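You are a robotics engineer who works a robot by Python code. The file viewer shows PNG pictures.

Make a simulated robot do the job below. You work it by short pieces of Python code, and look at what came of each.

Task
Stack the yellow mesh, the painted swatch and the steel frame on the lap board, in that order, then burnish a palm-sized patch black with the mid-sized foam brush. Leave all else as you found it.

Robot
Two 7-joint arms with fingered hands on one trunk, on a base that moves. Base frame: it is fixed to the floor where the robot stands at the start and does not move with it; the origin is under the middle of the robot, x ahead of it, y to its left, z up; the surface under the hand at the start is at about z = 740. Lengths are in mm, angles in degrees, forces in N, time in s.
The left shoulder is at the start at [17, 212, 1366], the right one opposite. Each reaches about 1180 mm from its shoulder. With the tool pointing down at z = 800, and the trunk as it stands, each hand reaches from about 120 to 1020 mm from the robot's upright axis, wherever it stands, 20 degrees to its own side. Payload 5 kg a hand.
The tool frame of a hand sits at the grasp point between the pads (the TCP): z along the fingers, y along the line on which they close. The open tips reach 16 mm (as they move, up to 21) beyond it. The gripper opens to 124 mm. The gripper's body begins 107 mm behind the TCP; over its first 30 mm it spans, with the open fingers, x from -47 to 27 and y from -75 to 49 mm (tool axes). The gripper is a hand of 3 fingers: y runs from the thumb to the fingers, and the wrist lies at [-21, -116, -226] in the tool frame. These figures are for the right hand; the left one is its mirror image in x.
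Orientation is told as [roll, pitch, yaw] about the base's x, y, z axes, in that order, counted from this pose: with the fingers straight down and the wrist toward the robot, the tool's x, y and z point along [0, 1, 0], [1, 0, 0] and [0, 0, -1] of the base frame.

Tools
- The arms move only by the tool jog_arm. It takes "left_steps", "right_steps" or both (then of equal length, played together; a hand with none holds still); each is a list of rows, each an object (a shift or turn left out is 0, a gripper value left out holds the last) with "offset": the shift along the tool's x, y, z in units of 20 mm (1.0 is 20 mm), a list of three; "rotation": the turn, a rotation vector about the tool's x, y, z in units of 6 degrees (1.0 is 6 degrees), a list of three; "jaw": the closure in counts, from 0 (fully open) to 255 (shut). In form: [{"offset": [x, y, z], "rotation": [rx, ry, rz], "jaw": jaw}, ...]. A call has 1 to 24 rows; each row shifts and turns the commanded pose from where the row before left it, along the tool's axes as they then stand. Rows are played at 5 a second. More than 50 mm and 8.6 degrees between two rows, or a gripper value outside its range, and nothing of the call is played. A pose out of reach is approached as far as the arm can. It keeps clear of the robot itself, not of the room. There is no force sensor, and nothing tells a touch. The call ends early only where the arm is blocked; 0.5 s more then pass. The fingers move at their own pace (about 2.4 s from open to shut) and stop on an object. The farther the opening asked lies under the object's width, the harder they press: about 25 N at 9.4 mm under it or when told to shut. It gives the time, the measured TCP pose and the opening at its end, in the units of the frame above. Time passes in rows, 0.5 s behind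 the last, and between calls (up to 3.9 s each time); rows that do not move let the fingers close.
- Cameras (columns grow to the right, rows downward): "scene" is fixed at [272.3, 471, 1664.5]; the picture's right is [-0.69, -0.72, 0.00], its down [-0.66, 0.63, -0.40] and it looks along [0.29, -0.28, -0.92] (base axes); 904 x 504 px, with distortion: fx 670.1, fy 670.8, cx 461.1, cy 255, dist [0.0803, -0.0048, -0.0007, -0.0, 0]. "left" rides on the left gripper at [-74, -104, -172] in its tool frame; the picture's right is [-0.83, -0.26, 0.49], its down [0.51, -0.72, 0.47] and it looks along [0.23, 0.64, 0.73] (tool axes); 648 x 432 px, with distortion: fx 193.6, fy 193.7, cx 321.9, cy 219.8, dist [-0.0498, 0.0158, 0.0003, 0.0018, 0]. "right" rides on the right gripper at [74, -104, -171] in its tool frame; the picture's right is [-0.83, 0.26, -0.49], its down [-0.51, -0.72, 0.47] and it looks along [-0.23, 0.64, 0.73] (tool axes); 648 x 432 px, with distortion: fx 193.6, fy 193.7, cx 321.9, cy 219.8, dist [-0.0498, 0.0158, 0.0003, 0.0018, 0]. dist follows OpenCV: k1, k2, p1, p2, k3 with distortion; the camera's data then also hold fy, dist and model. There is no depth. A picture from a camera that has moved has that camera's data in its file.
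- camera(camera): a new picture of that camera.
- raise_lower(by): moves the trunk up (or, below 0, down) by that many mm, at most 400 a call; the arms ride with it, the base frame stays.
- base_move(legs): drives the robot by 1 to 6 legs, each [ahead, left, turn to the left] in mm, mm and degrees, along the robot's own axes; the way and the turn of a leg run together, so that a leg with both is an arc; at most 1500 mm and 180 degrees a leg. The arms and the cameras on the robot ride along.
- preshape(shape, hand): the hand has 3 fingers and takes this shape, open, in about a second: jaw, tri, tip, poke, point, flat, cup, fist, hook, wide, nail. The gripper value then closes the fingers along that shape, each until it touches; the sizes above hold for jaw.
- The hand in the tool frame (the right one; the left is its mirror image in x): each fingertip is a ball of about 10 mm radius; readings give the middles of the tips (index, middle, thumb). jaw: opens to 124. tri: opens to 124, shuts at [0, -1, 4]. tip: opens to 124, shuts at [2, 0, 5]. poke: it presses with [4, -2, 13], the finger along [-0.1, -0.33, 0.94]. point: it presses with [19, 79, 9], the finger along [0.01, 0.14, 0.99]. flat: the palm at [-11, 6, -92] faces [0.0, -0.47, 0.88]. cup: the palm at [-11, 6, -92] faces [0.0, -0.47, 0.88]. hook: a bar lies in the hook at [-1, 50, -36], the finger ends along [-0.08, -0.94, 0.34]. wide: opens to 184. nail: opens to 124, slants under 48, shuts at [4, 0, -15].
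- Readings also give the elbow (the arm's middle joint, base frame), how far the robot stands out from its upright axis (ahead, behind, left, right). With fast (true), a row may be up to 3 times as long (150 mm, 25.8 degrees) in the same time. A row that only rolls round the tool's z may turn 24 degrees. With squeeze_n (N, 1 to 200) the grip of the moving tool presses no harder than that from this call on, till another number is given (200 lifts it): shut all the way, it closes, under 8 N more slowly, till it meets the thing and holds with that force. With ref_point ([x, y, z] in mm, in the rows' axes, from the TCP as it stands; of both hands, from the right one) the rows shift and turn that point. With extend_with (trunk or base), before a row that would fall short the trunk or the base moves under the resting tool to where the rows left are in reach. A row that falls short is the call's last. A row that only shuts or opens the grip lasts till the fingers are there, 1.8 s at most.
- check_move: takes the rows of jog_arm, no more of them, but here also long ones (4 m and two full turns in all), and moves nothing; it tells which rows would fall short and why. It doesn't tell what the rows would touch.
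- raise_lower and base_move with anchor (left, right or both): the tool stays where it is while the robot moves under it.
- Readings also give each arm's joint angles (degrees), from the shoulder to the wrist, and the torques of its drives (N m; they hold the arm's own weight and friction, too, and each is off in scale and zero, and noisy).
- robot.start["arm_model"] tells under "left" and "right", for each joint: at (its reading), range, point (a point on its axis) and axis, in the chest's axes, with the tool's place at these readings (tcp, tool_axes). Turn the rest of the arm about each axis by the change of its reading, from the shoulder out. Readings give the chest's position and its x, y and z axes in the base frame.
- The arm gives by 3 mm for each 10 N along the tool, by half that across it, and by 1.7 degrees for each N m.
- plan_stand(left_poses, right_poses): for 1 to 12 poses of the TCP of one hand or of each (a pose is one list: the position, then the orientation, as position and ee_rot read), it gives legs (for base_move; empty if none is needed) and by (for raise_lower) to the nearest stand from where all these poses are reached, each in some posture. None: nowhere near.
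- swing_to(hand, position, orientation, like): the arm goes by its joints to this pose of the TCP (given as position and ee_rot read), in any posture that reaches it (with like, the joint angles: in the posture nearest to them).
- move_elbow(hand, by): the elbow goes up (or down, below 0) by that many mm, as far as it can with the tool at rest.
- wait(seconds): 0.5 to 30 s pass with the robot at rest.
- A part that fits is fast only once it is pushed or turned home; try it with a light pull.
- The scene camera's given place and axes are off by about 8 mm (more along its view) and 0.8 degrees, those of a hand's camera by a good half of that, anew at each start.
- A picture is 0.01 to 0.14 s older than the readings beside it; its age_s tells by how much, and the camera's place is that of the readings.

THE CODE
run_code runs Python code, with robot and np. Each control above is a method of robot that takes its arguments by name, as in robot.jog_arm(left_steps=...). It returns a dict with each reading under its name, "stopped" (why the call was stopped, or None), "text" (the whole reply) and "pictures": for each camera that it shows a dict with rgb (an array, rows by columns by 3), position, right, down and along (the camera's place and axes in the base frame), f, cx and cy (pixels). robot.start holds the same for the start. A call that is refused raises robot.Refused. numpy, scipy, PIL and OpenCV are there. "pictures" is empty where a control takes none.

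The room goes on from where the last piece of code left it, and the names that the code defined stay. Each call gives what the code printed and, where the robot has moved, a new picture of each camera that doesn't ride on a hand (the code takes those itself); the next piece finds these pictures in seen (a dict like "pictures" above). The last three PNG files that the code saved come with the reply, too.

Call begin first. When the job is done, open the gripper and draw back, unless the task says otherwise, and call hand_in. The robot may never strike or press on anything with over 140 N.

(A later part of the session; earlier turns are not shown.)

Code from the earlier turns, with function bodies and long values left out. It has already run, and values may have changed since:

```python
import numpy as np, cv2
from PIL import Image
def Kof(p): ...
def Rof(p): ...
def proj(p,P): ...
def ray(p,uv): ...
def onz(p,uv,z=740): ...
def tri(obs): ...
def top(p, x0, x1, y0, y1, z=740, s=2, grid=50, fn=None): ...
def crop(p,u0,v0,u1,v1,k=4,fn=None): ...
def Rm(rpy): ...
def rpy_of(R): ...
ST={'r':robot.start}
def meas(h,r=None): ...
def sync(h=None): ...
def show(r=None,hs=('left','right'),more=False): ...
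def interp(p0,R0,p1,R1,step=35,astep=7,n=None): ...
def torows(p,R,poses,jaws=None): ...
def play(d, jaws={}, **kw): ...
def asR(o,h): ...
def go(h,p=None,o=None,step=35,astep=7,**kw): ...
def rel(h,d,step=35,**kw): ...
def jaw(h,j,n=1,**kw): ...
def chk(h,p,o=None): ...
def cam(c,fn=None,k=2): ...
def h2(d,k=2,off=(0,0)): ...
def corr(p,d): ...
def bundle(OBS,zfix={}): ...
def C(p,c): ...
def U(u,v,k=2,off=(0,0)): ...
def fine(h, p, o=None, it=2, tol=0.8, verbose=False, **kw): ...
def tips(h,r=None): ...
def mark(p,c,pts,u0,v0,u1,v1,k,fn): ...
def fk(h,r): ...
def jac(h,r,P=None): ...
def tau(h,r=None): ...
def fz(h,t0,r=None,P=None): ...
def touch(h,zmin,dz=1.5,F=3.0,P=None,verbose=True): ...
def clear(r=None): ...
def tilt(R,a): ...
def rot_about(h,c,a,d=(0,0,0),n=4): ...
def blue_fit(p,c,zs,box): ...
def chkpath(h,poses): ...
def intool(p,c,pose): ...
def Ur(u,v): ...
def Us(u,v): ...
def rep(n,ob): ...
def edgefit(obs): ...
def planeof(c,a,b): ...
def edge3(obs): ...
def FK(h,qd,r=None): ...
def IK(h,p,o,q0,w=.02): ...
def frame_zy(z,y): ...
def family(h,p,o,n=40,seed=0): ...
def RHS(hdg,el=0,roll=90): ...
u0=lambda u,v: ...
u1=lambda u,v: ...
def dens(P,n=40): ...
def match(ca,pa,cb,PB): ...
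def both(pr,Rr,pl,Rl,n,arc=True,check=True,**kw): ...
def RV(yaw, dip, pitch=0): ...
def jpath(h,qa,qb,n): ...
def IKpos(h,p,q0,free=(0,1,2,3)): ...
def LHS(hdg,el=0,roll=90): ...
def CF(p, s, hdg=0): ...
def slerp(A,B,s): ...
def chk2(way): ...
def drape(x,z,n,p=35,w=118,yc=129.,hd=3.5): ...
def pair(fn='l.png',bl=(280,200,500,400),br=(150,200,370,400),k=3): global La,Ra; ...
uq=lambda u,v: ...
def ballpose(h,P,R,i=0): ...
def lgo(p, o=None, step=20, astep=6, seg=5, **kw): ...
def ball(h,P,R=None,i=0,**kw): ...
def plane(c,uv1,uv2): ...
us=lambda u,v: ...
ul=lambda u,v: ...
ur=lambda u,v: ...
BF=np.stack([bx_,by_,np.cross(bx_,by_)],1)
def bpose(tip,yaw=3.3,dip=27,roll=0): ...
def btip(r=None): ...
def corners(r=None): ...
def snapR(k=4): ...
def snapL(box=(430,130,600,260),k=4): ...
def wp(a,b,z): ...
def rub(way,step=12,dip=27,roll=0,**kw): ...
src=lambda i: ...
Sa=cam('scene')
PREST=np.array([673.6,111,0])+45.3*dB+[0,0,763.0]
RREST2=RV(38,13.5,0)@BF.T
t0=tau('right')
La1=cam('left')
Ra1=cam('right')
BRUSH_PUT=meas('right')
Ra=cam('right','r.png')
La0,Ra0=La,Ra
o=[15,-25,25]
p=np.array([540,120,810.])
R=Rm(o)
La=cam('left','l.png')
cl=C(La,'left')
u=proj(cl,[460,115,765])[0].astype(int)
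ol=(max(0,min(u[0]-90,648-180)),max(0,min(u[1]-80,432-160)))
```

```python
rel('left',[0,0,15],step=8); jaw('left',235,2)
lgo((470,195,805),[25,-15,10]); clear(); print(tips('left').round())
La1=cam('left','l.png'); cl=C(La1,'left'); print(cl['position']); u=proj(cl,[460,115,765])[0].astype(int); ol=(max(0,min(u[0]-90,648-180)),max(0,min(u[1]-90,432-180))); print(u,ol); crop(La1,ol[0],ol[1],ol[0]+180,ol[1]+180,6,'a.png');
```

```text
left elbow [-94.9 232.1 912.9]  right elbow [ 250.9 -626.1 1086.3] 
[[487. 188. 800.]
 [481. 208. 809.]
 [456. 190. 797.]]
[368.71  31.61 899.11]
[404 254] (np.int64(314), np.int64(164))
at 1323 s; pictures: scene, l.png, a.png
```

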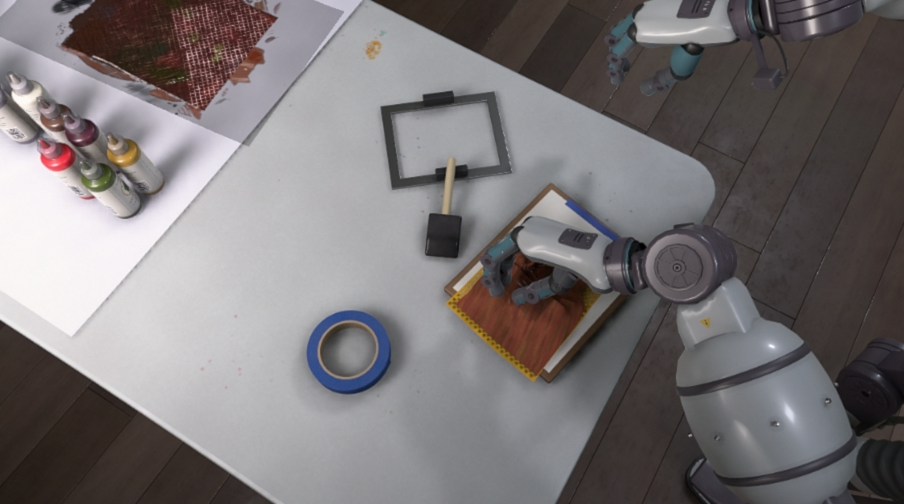

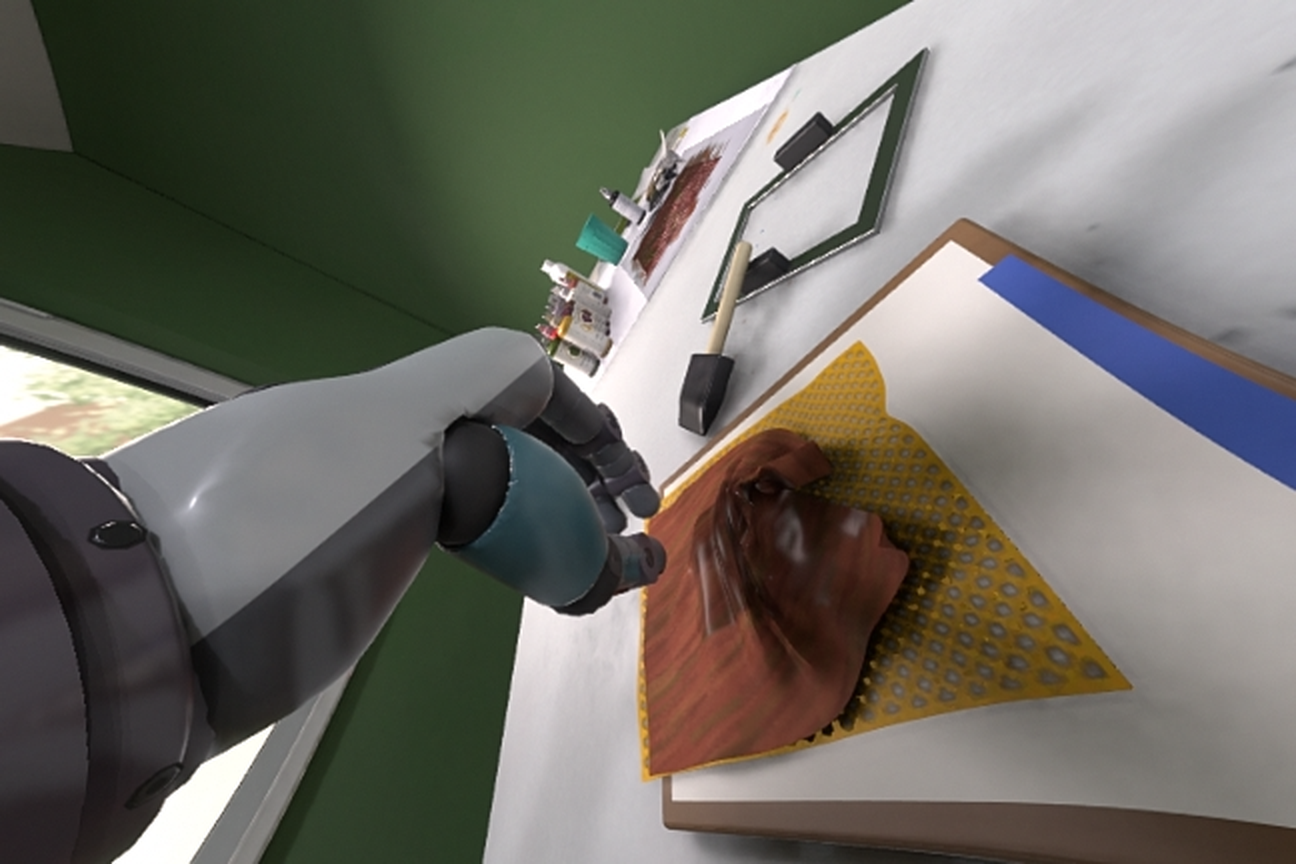

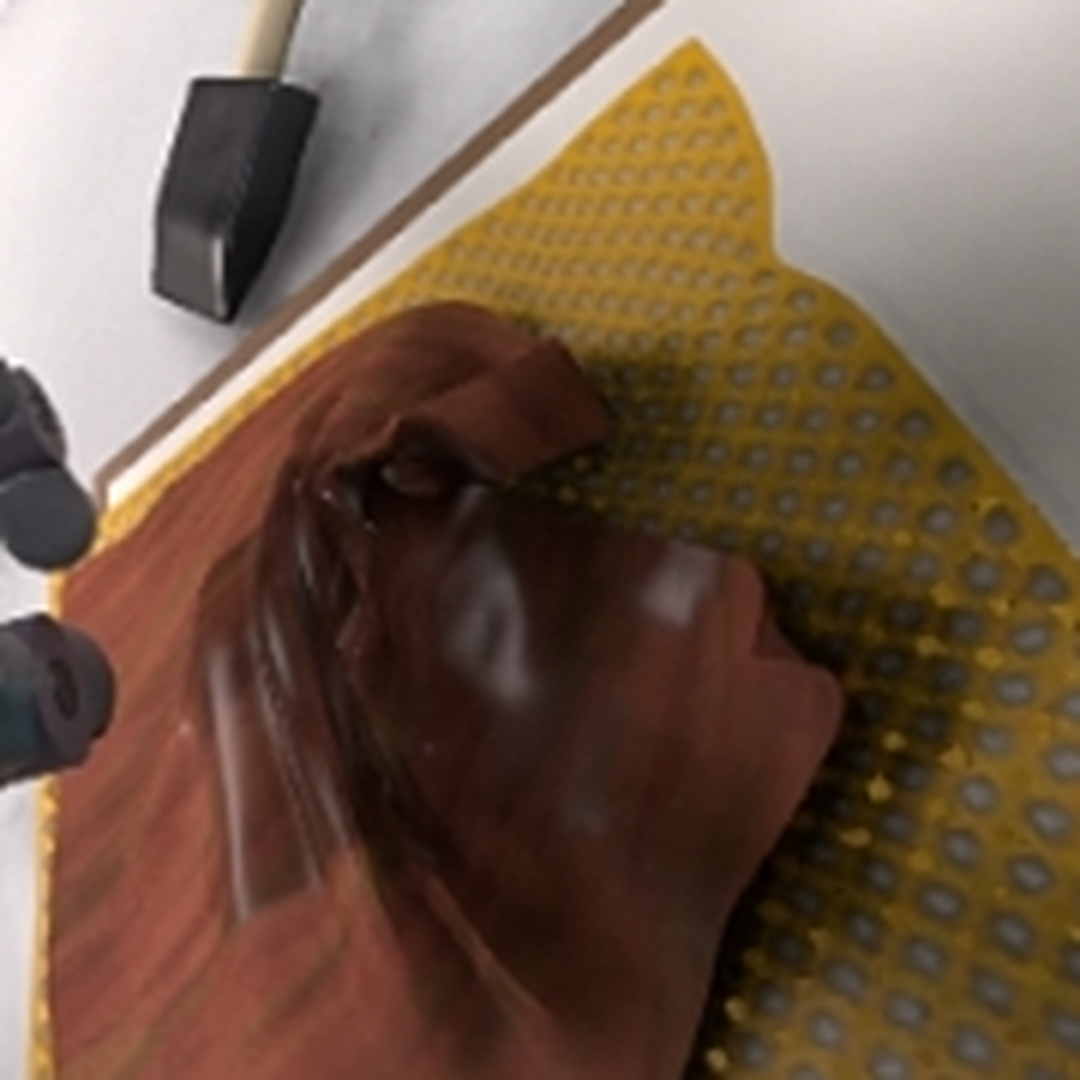

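```python
c0,c1,c2=C(La0,'left'),C(La1,'left'),C(La,'left'); cs=C(seen['scene'],'scene')
u1=lambda u,v:U(u,v,6,(314,164)); u2=lambda u,v:U(u,v,6,(236,272))
print('crest near',tri([(c0,U(1030,645)),(c1,u1(345,850)),(c2,u2(300,735))]))
print('lane corner',tri([(c0,U(1000,705)),(c1,u1(240,920)),(c2,u2(235,720))]))
print('tongue',tri([(c0,U(942,487)),(c1,u1(557,340))]))
print('lobe',tri([(c0,U(1110,525)),(c1,u1(840,690))]))
# plane-sweep stereo between the left views
def sweep(cams,x0,x1,y0,y1,zs,s=2,w=9):
    cost=[]
    for z in zs:
        G=[top(c,x0,x1,y0,y1,z=z,s=s,grid=0).astype(np.float32) for c in cams]
        G=[np.log(g[...,0]+8)-np.log(g[...,1]+8) for g in G]
        G=[g-cv2.GaussianBlur(g,(0,0),6) for g in G]
        c=0
        for i in range(len(G)):
            for j in range(i):
                a,b=G[i],G[j]; bl=lambda m:cv2.GaussianBlur(m,(0,0),w)
                c=c+bl(a*b)/np.sqrt(bl(a*a)*bl(b*b)+1e-9)
        cost.append(c)
    return np.array(zs)[np.argmax(cost,0)],np.max(cost,0)
Z,q=sweep([c0,c1,C(Sa,'scene')],360,550,50,260,np.arange(750,795,1.))
for xx in range(530,370,-10): print(xx,' '.join('%3d'%(Z[int((550-xx)*2),int((260-yy)*2)]-754) for yy in range(230,60,-10)))
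print('   ',' '.join('%3d'%yy for yy in range(230,60,-10)))
Image.fromarray(np.hstack([top(c,360,550,50,260,z=768,s=3,grid=20) for c in (c0,c1)])).save('a.png')
```

```text
crest near (array([426.65, 155.74, 770.57]), [array([-2.4, -1. ]), array([-0.4, -0.5]), array([-0.4,  2.6])])
lane corner (array([422.98, 183.15, 767.27]), [array([-1. , -0.5]), array([-0.2, -0.3]), array([-0.2,  1.1])])
tongue (array([487.73, 102.05, 768.24]), [array([-0.1, -0.2]), array([0. , 0.2])])
lobe (array([427.11,  85.45, 763.58]), [array([0.1, 0.1]), array([-0. , -0.1])])
530   4   4   5   5   5   6   6   6   5   5   4   4   4   4   4   4   4
520   4   5   6   6   6   6   6   7   6   6   7   8   4   4   4   4   4
510   5   6   6   6   7   8   8   9  18  14  12   8   7   3   8   4   4
500   6   6   6   7   8  10   7  10  10  18  20   8   7   8   8   4   4
490   5   5   6   7   8  14  14  10   8  20  12  18  11  13  12   4   4
480  -4   5   6  16   3  15   8   8  20   0  23  10   9   9  10   5   5
470  -4   6   7   7   3  17  16   9  10  39  24   9   9   9  10  10   5
460   6   6  16   9  10  -3  15   6   2  39  40   7   9  10  10  10   4
450   8   9  10  10  10  19  10  10  40  28   2   5  22  12  10  11   5
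440   9   9   8  24   6  27  18  10  21  36  37   6  25  15  12  11   5
430   6   6   6   7  27  40  11  12  26  26  20   6  24  24  10  11  12
420   6   6   6   8  11  12  29  27  26   7  19  19   7  22   6  11  12
410   5   5   6   7  23  10  29  29  13  27  25  14  16   7  11  11  12
400   4   5   5   7   8   8   8  19  18  19  19  21  13   4  11  11   5
390   4   5   5   6   7   8   8   7   7   7  19   5   4   4   4   4   3
380  -4  -4   4  -4  -4   8   7   6   6   4   3   4   4   3   3   3   1
    230 220 210 200 190 180 170 160 150 140 130 120 110 100  90  80  70
at 1323 s; pictures: a.png
```

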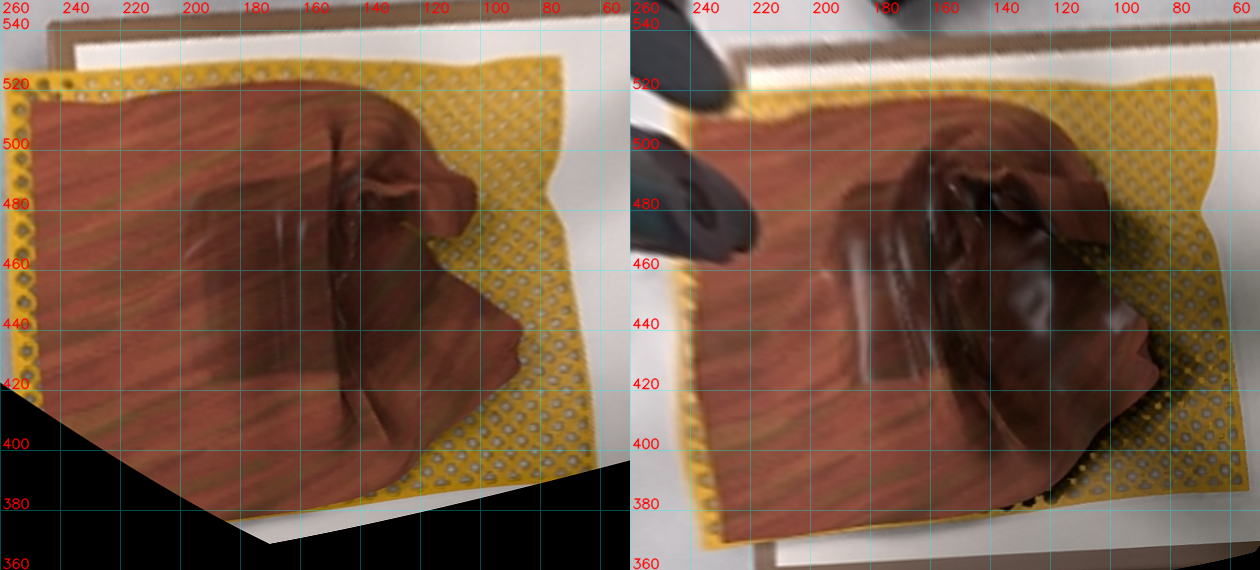

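```python
lgo((500,260,850),[0,-10,0]); lgo((590,340,860),[0,-25,-50]); clear()
ST['r']=robot.preshape(shape='tip',hand='right'); ST['r']=robot.wait(seconds=1); r=jaw('right',200,2); print(r['right_width'],r['right_fingertips'])
way=[((520,0,870),[0,0,55]),((450,152,830),[0,0,90]),((450,152,776),[0,0,90]),((450,100,860),[0,0,90])]
t=chkpath('right',way); print(t[:500])
if t.startswith('every'):
    go('right',*way[0],step=25); go('right',*way[1],step=25); show(more=True); clear(); print(tips('right').round(1))
    La=cam('left','l.png'); Ra=cam('right','r.png')
```

```text
elbow lowered [-32.8, 465.4, 1107.7] [259.9, -6.7, 995.3]
left elbow [234.8 136.2 978.3]  right elbow [ 248.  -630.7 1085.5] 
23.8 [[2.0, 23.1, 6.1], [-12.9, -4.2, -56.9], [-0.2, -24.7, 5.0]]
every row is in reach
right fingertips at the last pose, as now bent (base frame): [[449.0, 123.0, 855.0], [464.0, 96.0, 918.0], [451.0, 76.0, 857.0]]
left [590.1, 340.3, 857.1] [-0.3, -24.9, -49.6] w 10.7 jaw err [ 0.1  0.3 -2.9]
   q [46.5, 6.2, 58.6, 75.6, 37.2, -110.7, -90.6] tau [29.52, 15.06, -7.96, 12.34, 1.45, -0.22, 0.09] elb [235.2, 136.2, 980.4] tips [[-9.1, 14.1, 4.7], [14.0, 14.3, 4.6], [-0.7, -15.7, 2.9]]
right [450.0, 150.1, 831.6] [0.3, 0.2, 89.8] w 23.4 tip err [ 0.  -1.9  1.6]
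   q [75.1, 6.7, -93.7, 85.9, 70.5, -45.5, -11.3] tau [46.2, -11.66, 14.36, 7.05, 0.51, 1.03, -0.27] elb [380.0, -390.1, 1136.7] tips [[2.0, 23.1, 6.1], [-13.8, -4.4, -56.0], [-0.2, -24.7, 5.0]]
left elbow [235.2 136.2 980.4]  right elbow [ 380.  -390.1 1136.7] 
[[448.  173.2 825.4]
 [464.1 145.8 887.5]
 [450.1 125.4 826.7]]
at 1341 s; pictures: scene, l.png, r.png
```

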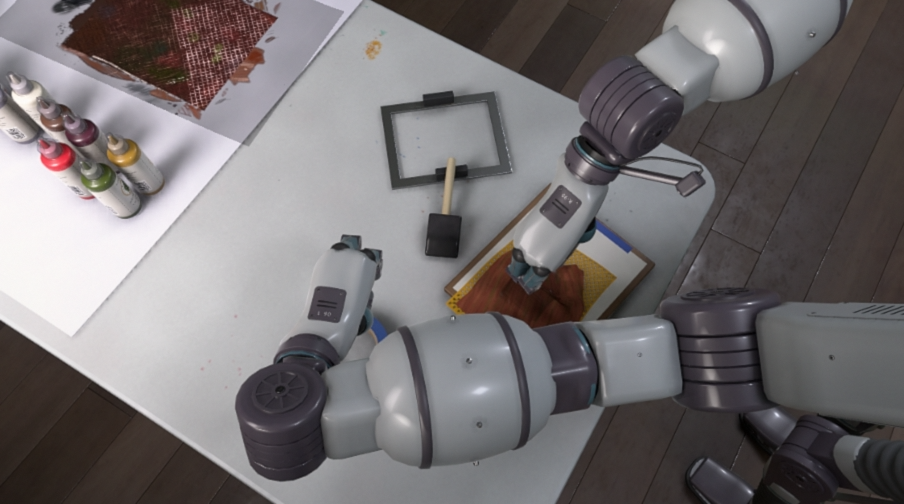

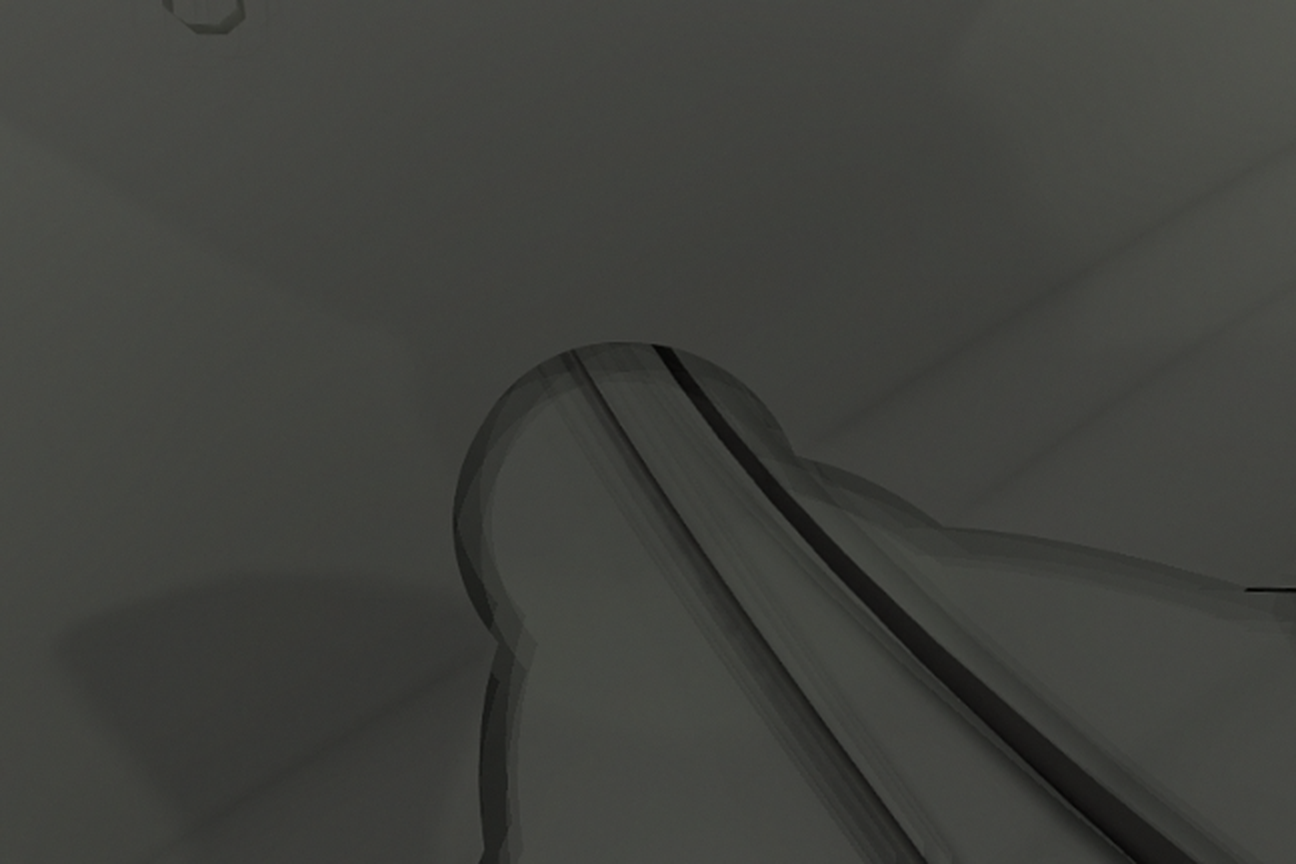

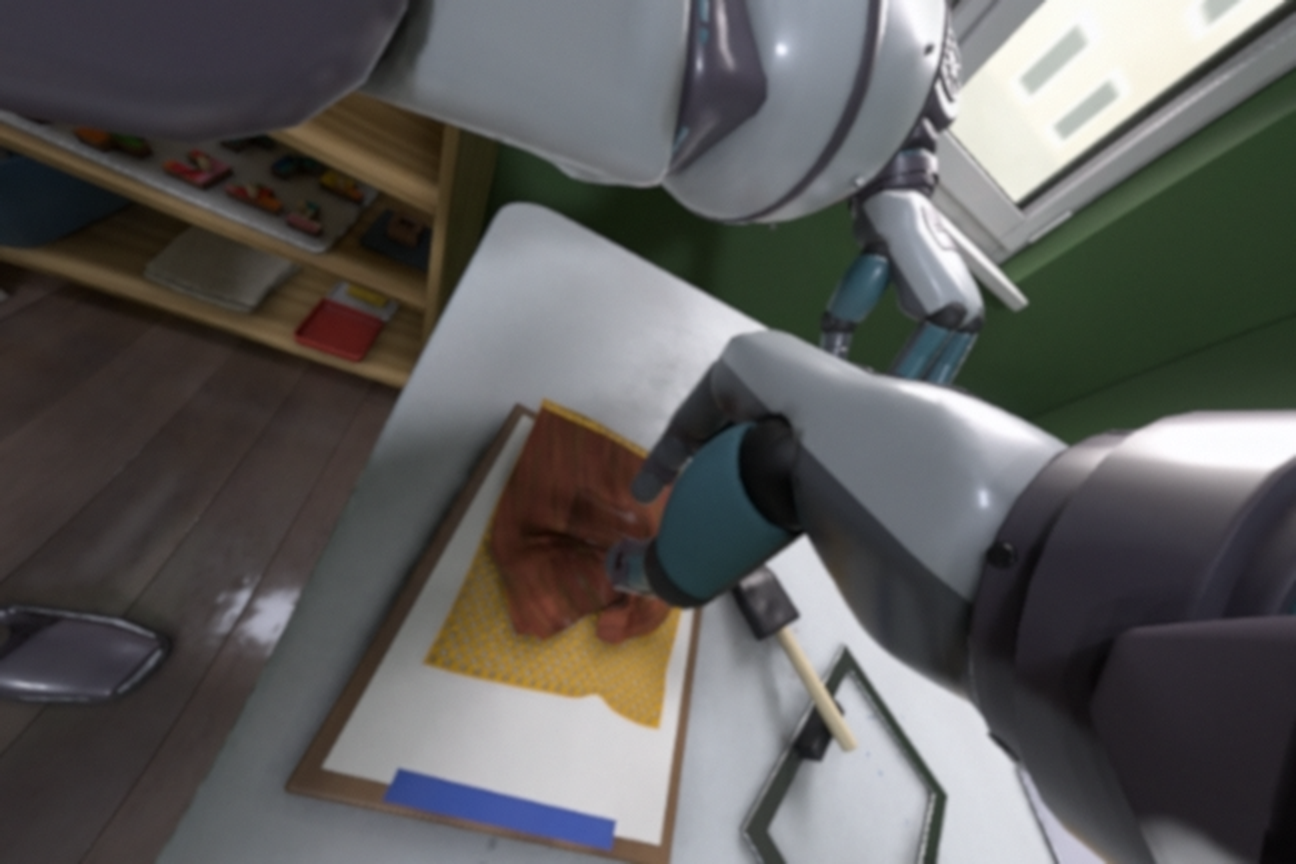

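```python
lgo((560,330,870),[0,-10,-15]); clear(); show(hs=('left',),more=True)
lgo((520,330,850),[0,-20,-25]); clear(); show(hs=('left',),more=True)
La=cam('left','l.png'); print(C(La,'left')['position'])
```

```text
left elbow [101.5 128.1 907. ]  right elbow [ 379.9 -391.4 1140.5] 
left [561.5, 328.4, 869.2] [-0.2, -9.3, -14.9] w 10.7 jaw err [ 1.5 -1.6 -0.8]
   q [27.0, 6.2, 37.5, 101.2, 31.6, -86.3, -46.7] tau [21.62, 14.65, -2.29, 13.81, 1.07, 0.87, 0.08] elb [101.5, 128.1, 907.0] tips [[-9.1, 14.1, 4.7], [14.0, 14.3, 4.6], [-0.7, -15.7, 2.9]]
left elbow [  9.2 184.3 898. ]  right elbow [ 379.9 -391.4 1140.5] 
left [518.1, 327.8, 850.1] [-0.4, -19.7, -24.8] w 10.7 jaw err [-1.9 -2.2  0.1]
   q [15.3, 13.4, 35.9, 100.8, 56.4, -77.8, -54.2] tau [14.31, 18.19, 1.19, 14.11, 1.23, 0.77, 0.08] elb [9.2, 184.3, 898.0] tips [[-9.1, 14.1, 4.7], [14.0, 14.3, 4.6], [-0.7, -15.7, 2.9]]
[351.25 321.34 978.87]
at 1345 s; pictures: scene, l.png
```

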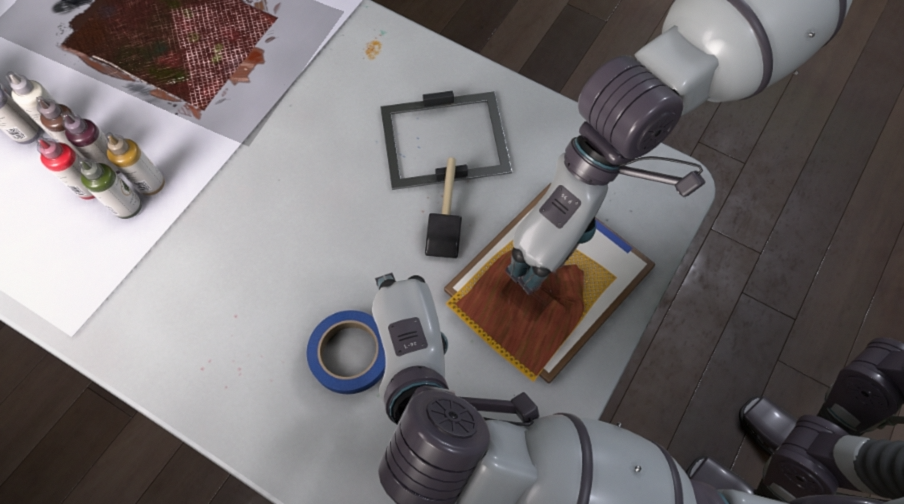

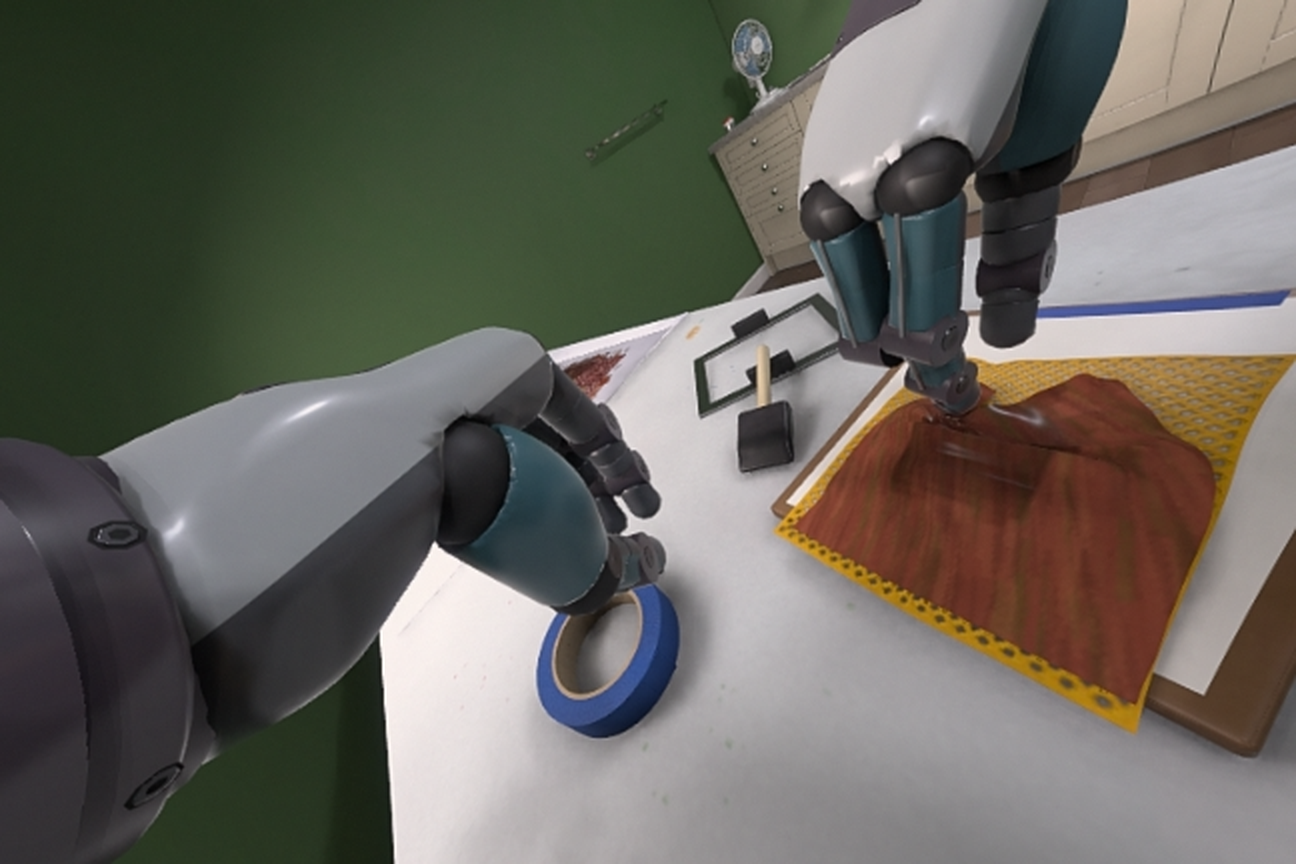

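```python
def pair2(bl=(380,130,648,380),br=(190,180,370,380),kl=3,kr=None):
    global La,Ra
    La=cam('left'); Ra=cam('right'); a=np.array(crop(La,*bl,kl)); b=Image.fromarray(Ra['rgb']).crop(br); s=a.shape[0]/b.height
    return np.hstack([a,np.array(b.resize((int(b.width*s),a.shape[0]),Image.LANCZOS))])
fine('right',(452,154,795),[0,0,90],step=12); t0=tau('right')
for i in range(5):
    rel('right',[0,0,-3.6]); print(ST['r']['right_position'],round(fz('right',t0),1))
print(tips('right').round(1)); Image.fromarray(pair2()).save('a.png')
r=jaw('right',255,4,squeeze_n=7); print(r['right_width'],r['right_fingertips']); Image.fromarray(pair2()).save('b.png')
```

```text
[451.8, 154.8, 789.6] -0.6
[452.4, 154.5, 788.0] -0.7
[453.1, 154.9, 784.1] -1.1
[452.1, 155.0, 779.0] -0.1
[451.7, 154.5, 776.5] -0.9
[[449.5 177.6 770.5]
 [465.7 150.  832.4]
 [452.1 129.8 771.4]]
0.1 [[4.0, 6.1, 7.1], [-14.0, -5.2, -64.7], [-0.7, -11.8, 5.0]]
at 1352 s; pictures: scene, a.png, b.png
```

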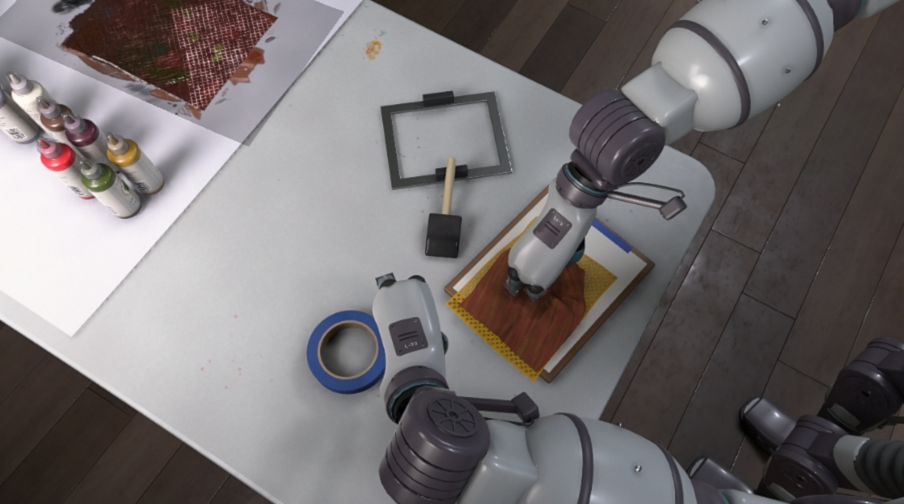

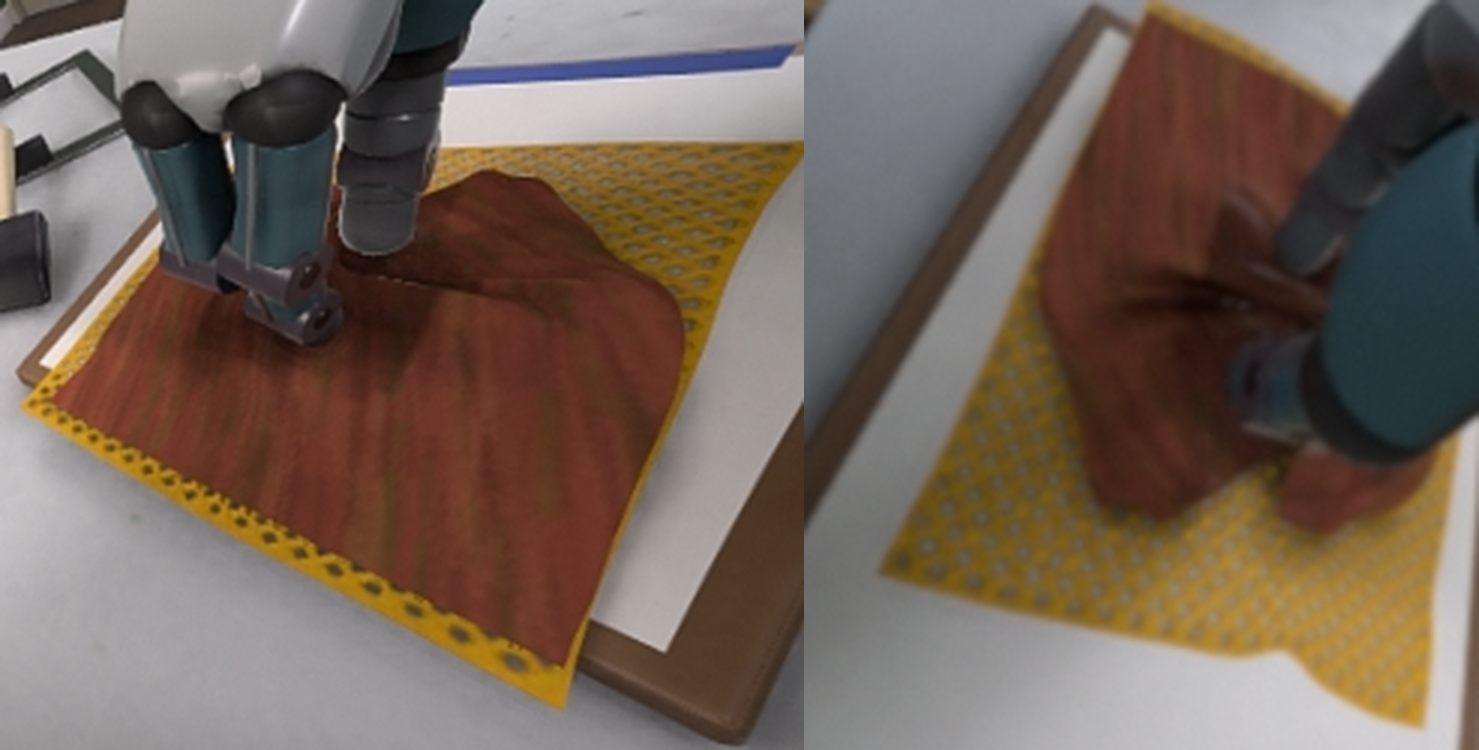

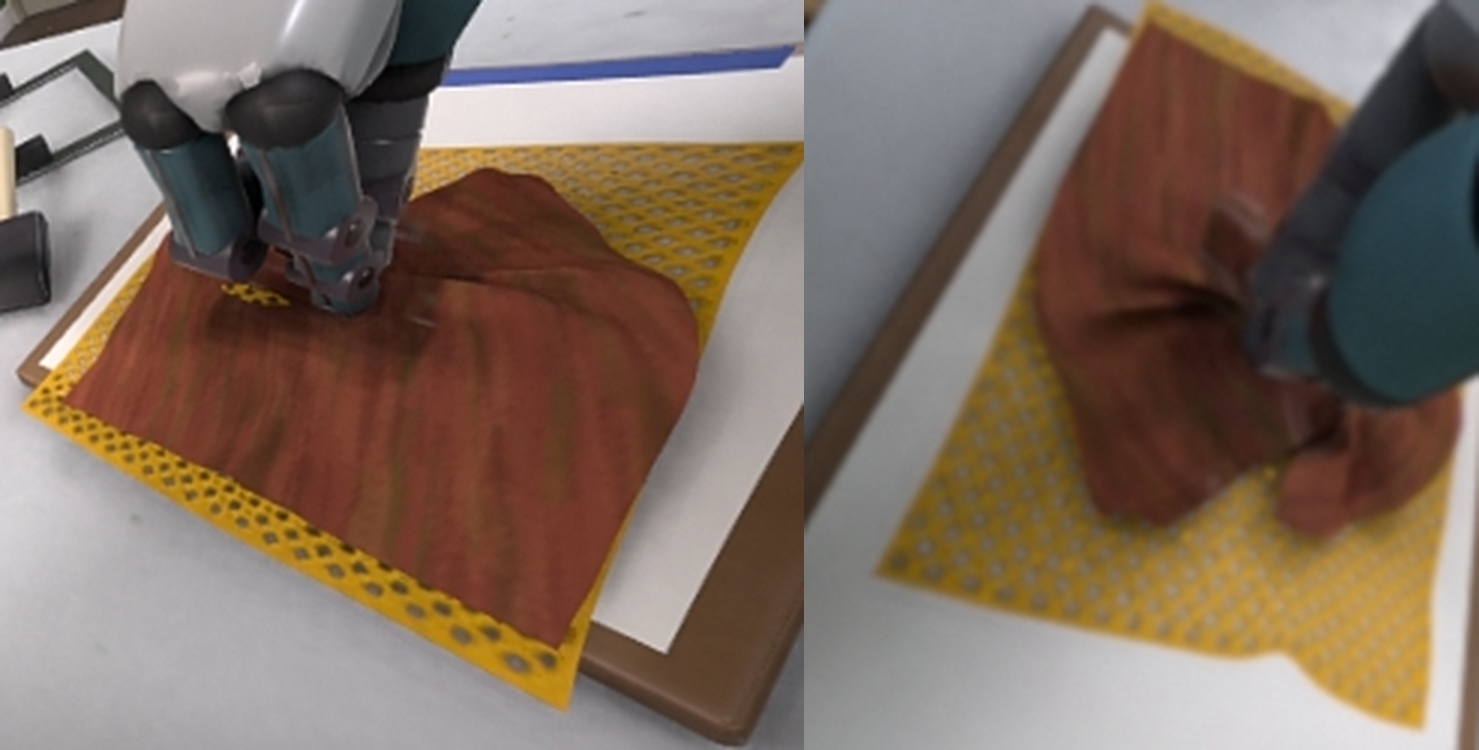

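```python
rel('right',[0,0,14],step=4); print(ST['r']['right_width'],ST['r']['right_fingertips']); Image.fromarray(pair2()).save('a.png')
rel('right',[0,0,14],step=4); print(ST['r']['right_width'],ST['r']['right_fingertips']); Image.fromarray(pair2()).save('b.png')
```

```text
0.1 [[4.0, 6.1, 7.1], [-13.2, -3.2, -70.7], [-0.7, -11.8, 5.0]]
0.1 [[4.0, 6.1, 7.1], [-13.2, -3.2, -70.7], [-0.7, -11.8, 5.0]]
at 1354 s; pictures: scene, a.png, b.png
```

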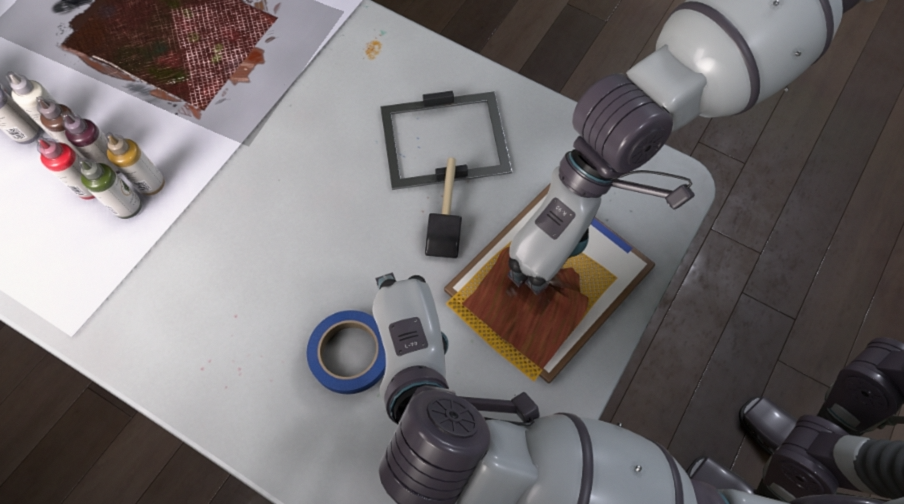

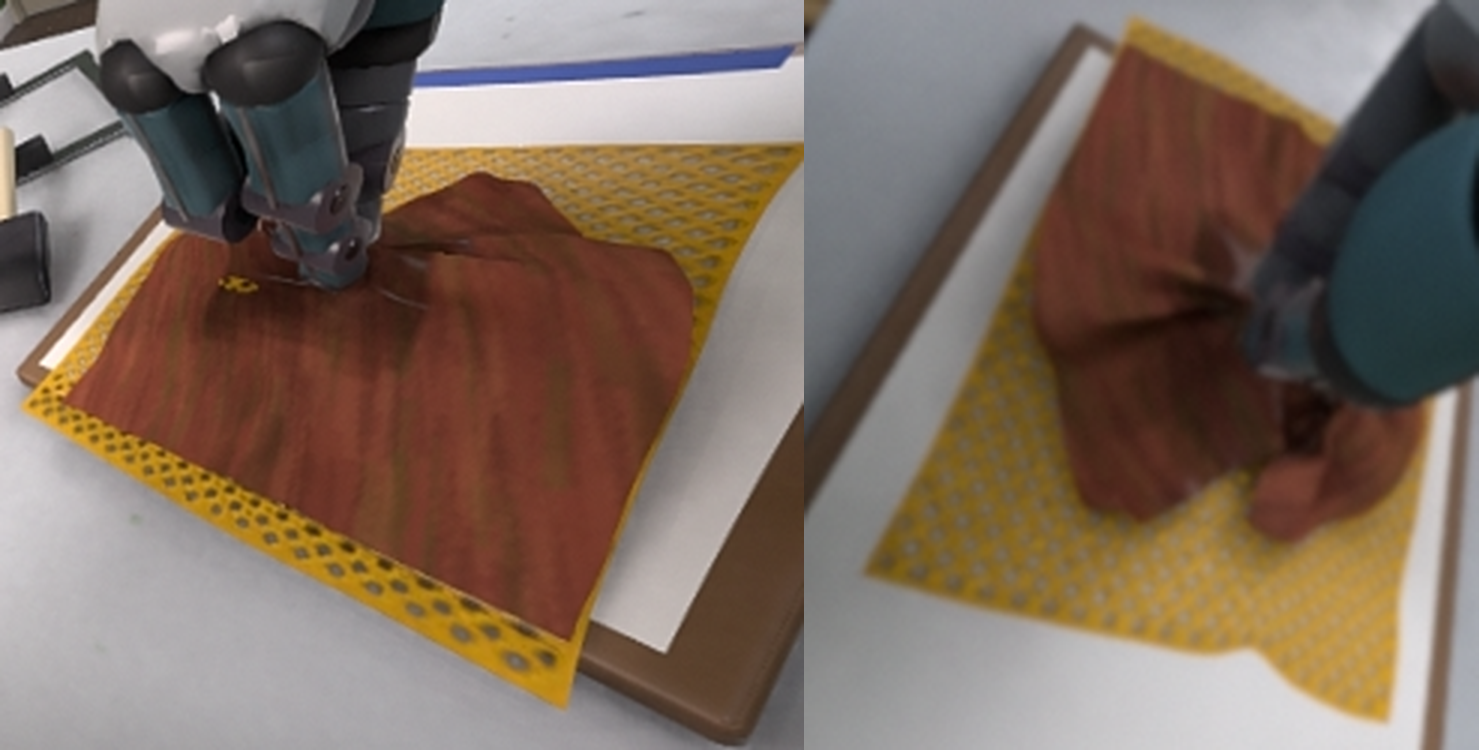

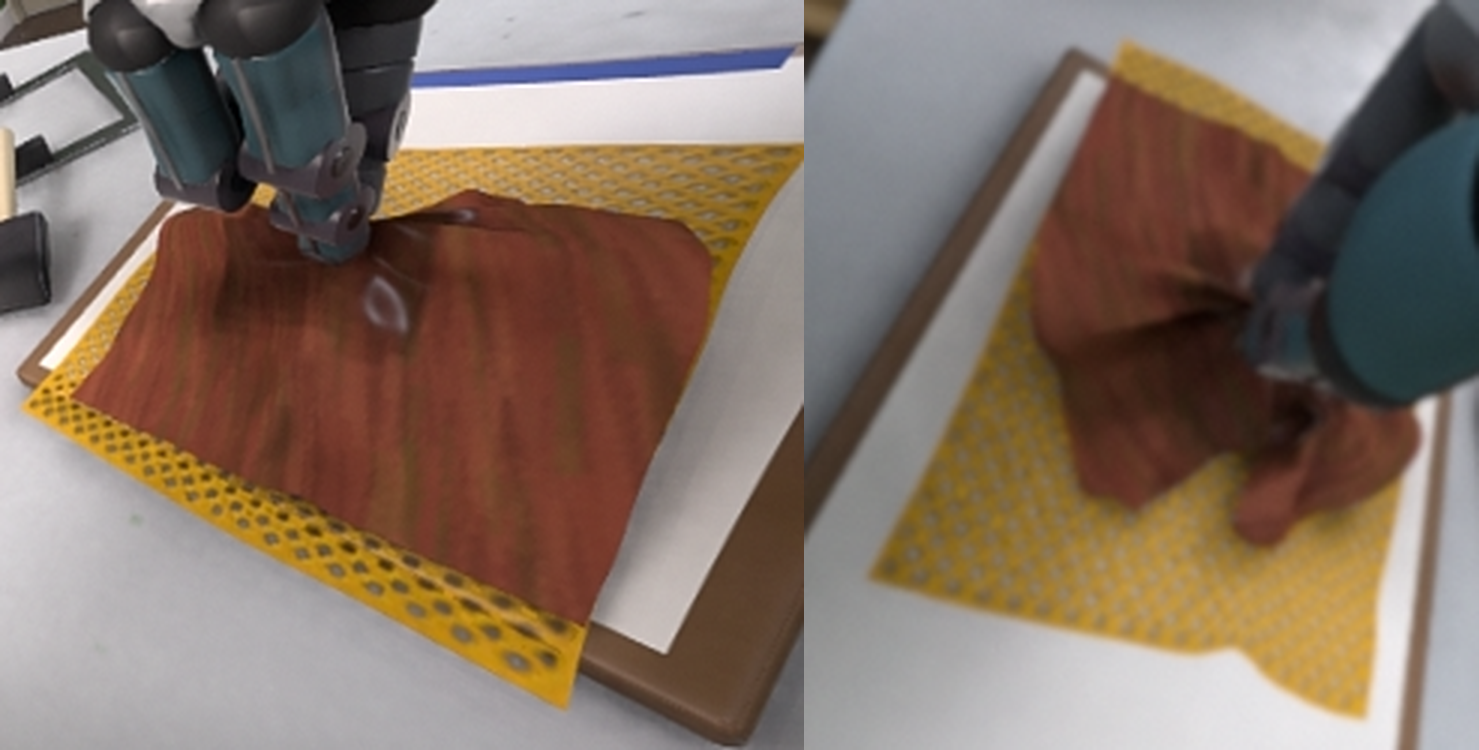

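```python
rel('right',[0,0,20],step=5); print(ST['r']['right_width'],ST['r']['right_fingertips']); Image.fromarray(pair2()).save('a.png')
rel('right',[0,0,18],step=5); ST['r']=robot.wait(seconds=1); print(ST['r']['right_position'],ST['r']['right_fingertips']); Image.fromarray(pair2(bl=(380,100,648,350))).save('b.png')
```

```text
0.1 [[4.0, 6.1, 7.1], [-13.2, -3.2, -70.7], [-0.7, -11.8, 5.0]]
[451.6, 154.2, 841.1] [[4.0, 6.1, 7.1], [-13.2, -3.2, -70.7], [-0.7, -11.8, 5.0]]
at 1357 s; pictures: scene, a.png, b.png
```

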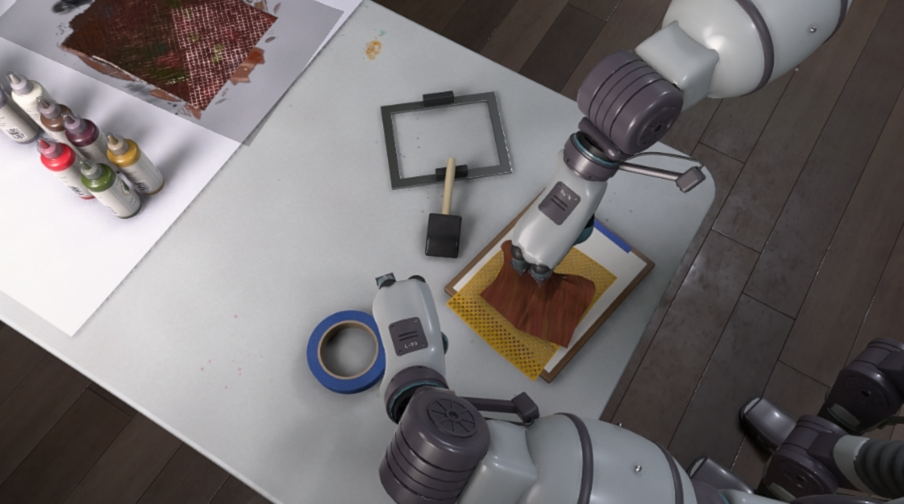

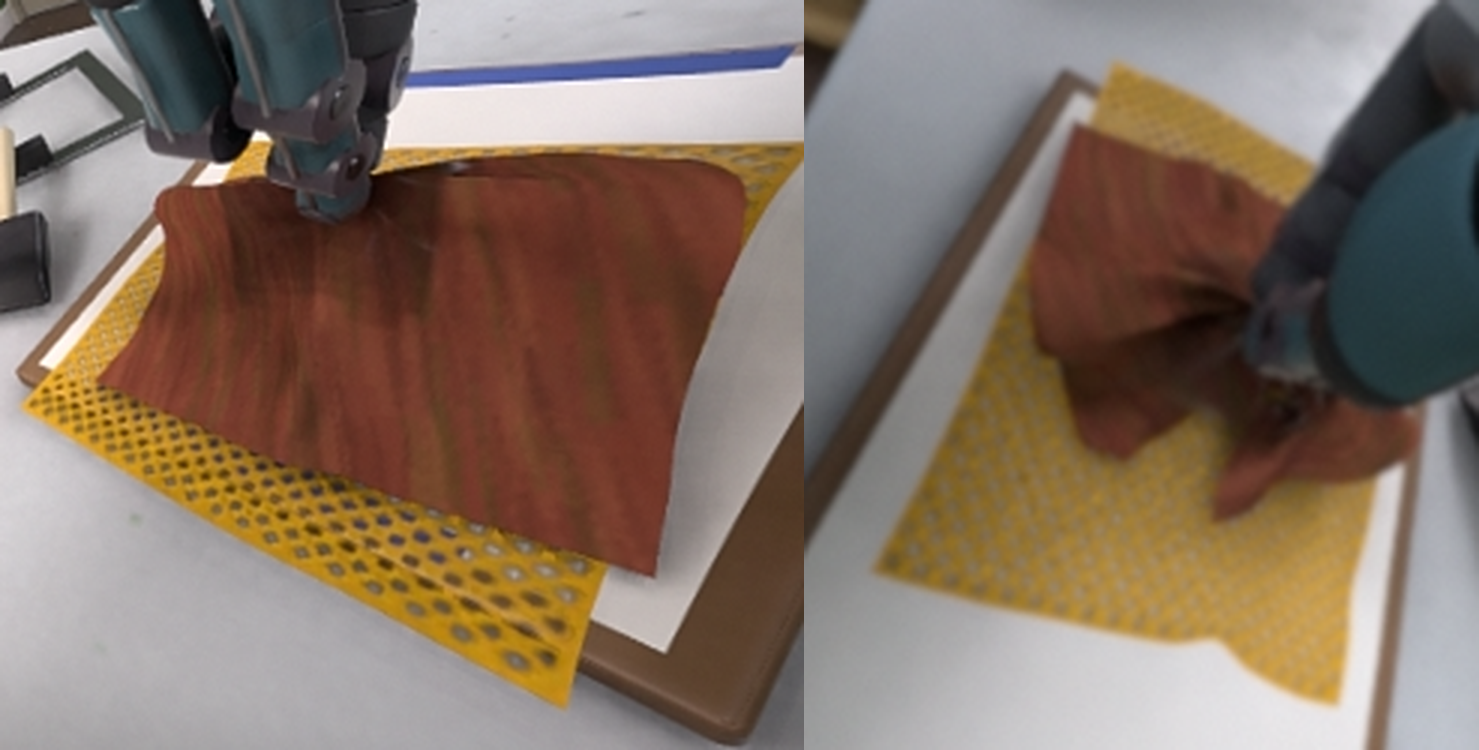

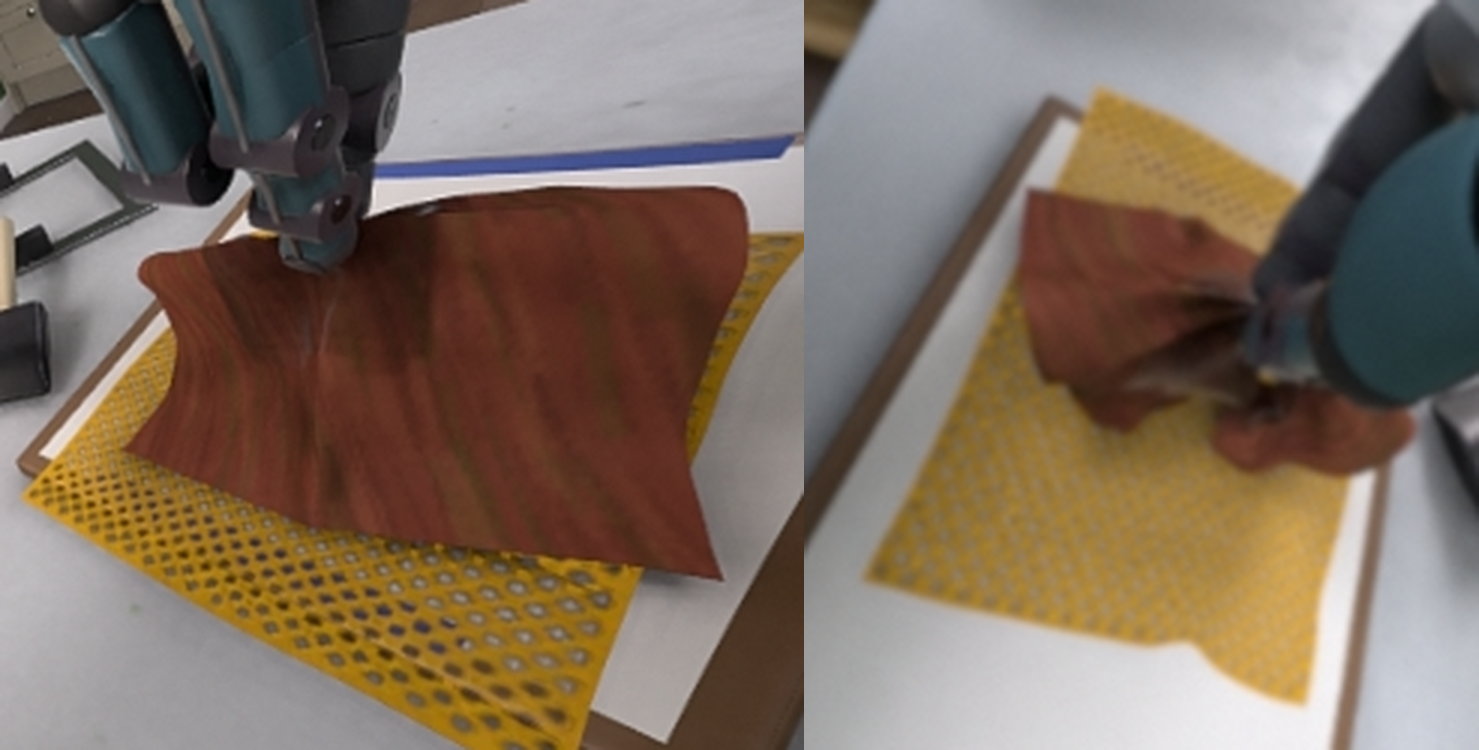

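```python
t=chkpath('right',[((452,150,856),[0,-38,90])]); print(t[:300])
if t.startswith('every'):
    go('right',(452,150,856),[0,-38,90],step=5,astep=4); ST['r']=robot.wait(seconds=1); show(hs=('right',),more=True)
    Ra=cam('right'); La=cam('left'); crop(Ra,190,210,400,420,5,'r.png'); crop(La,380,80,648,350,4,'l.png'); print(C(Ra,'right')['position'])
```

```text
every row is in reach
right fingertips at the last pose, as now bent (base frame): [[447.0, 159.0, 853.0], [465.0, 104.0, 908.0], [453.0, 145.0, 844.0]]
right [451.5, 149.8, 852.5] [0.0, -38.3, 90.2] w 0.1 tip err [-0.5 -0.2 -3.5]
   q [53.1, 16.2, -73.8, 87.4, 106.5, -27.2, -67.0] tau [40.97, -9.43, 11.54, 11.99, 1.45, 0.34, -0.31] elb [270.5, -466.8, 1010.9] tips [[5.2, 6.4, 4.8], [-13.2, -3.2, -70.7], [-0.2, -10.4, 2.9]]
[382.6  -43.62 930.8 ]
at 1361 s; pictures: scene, r.png, l.png
```

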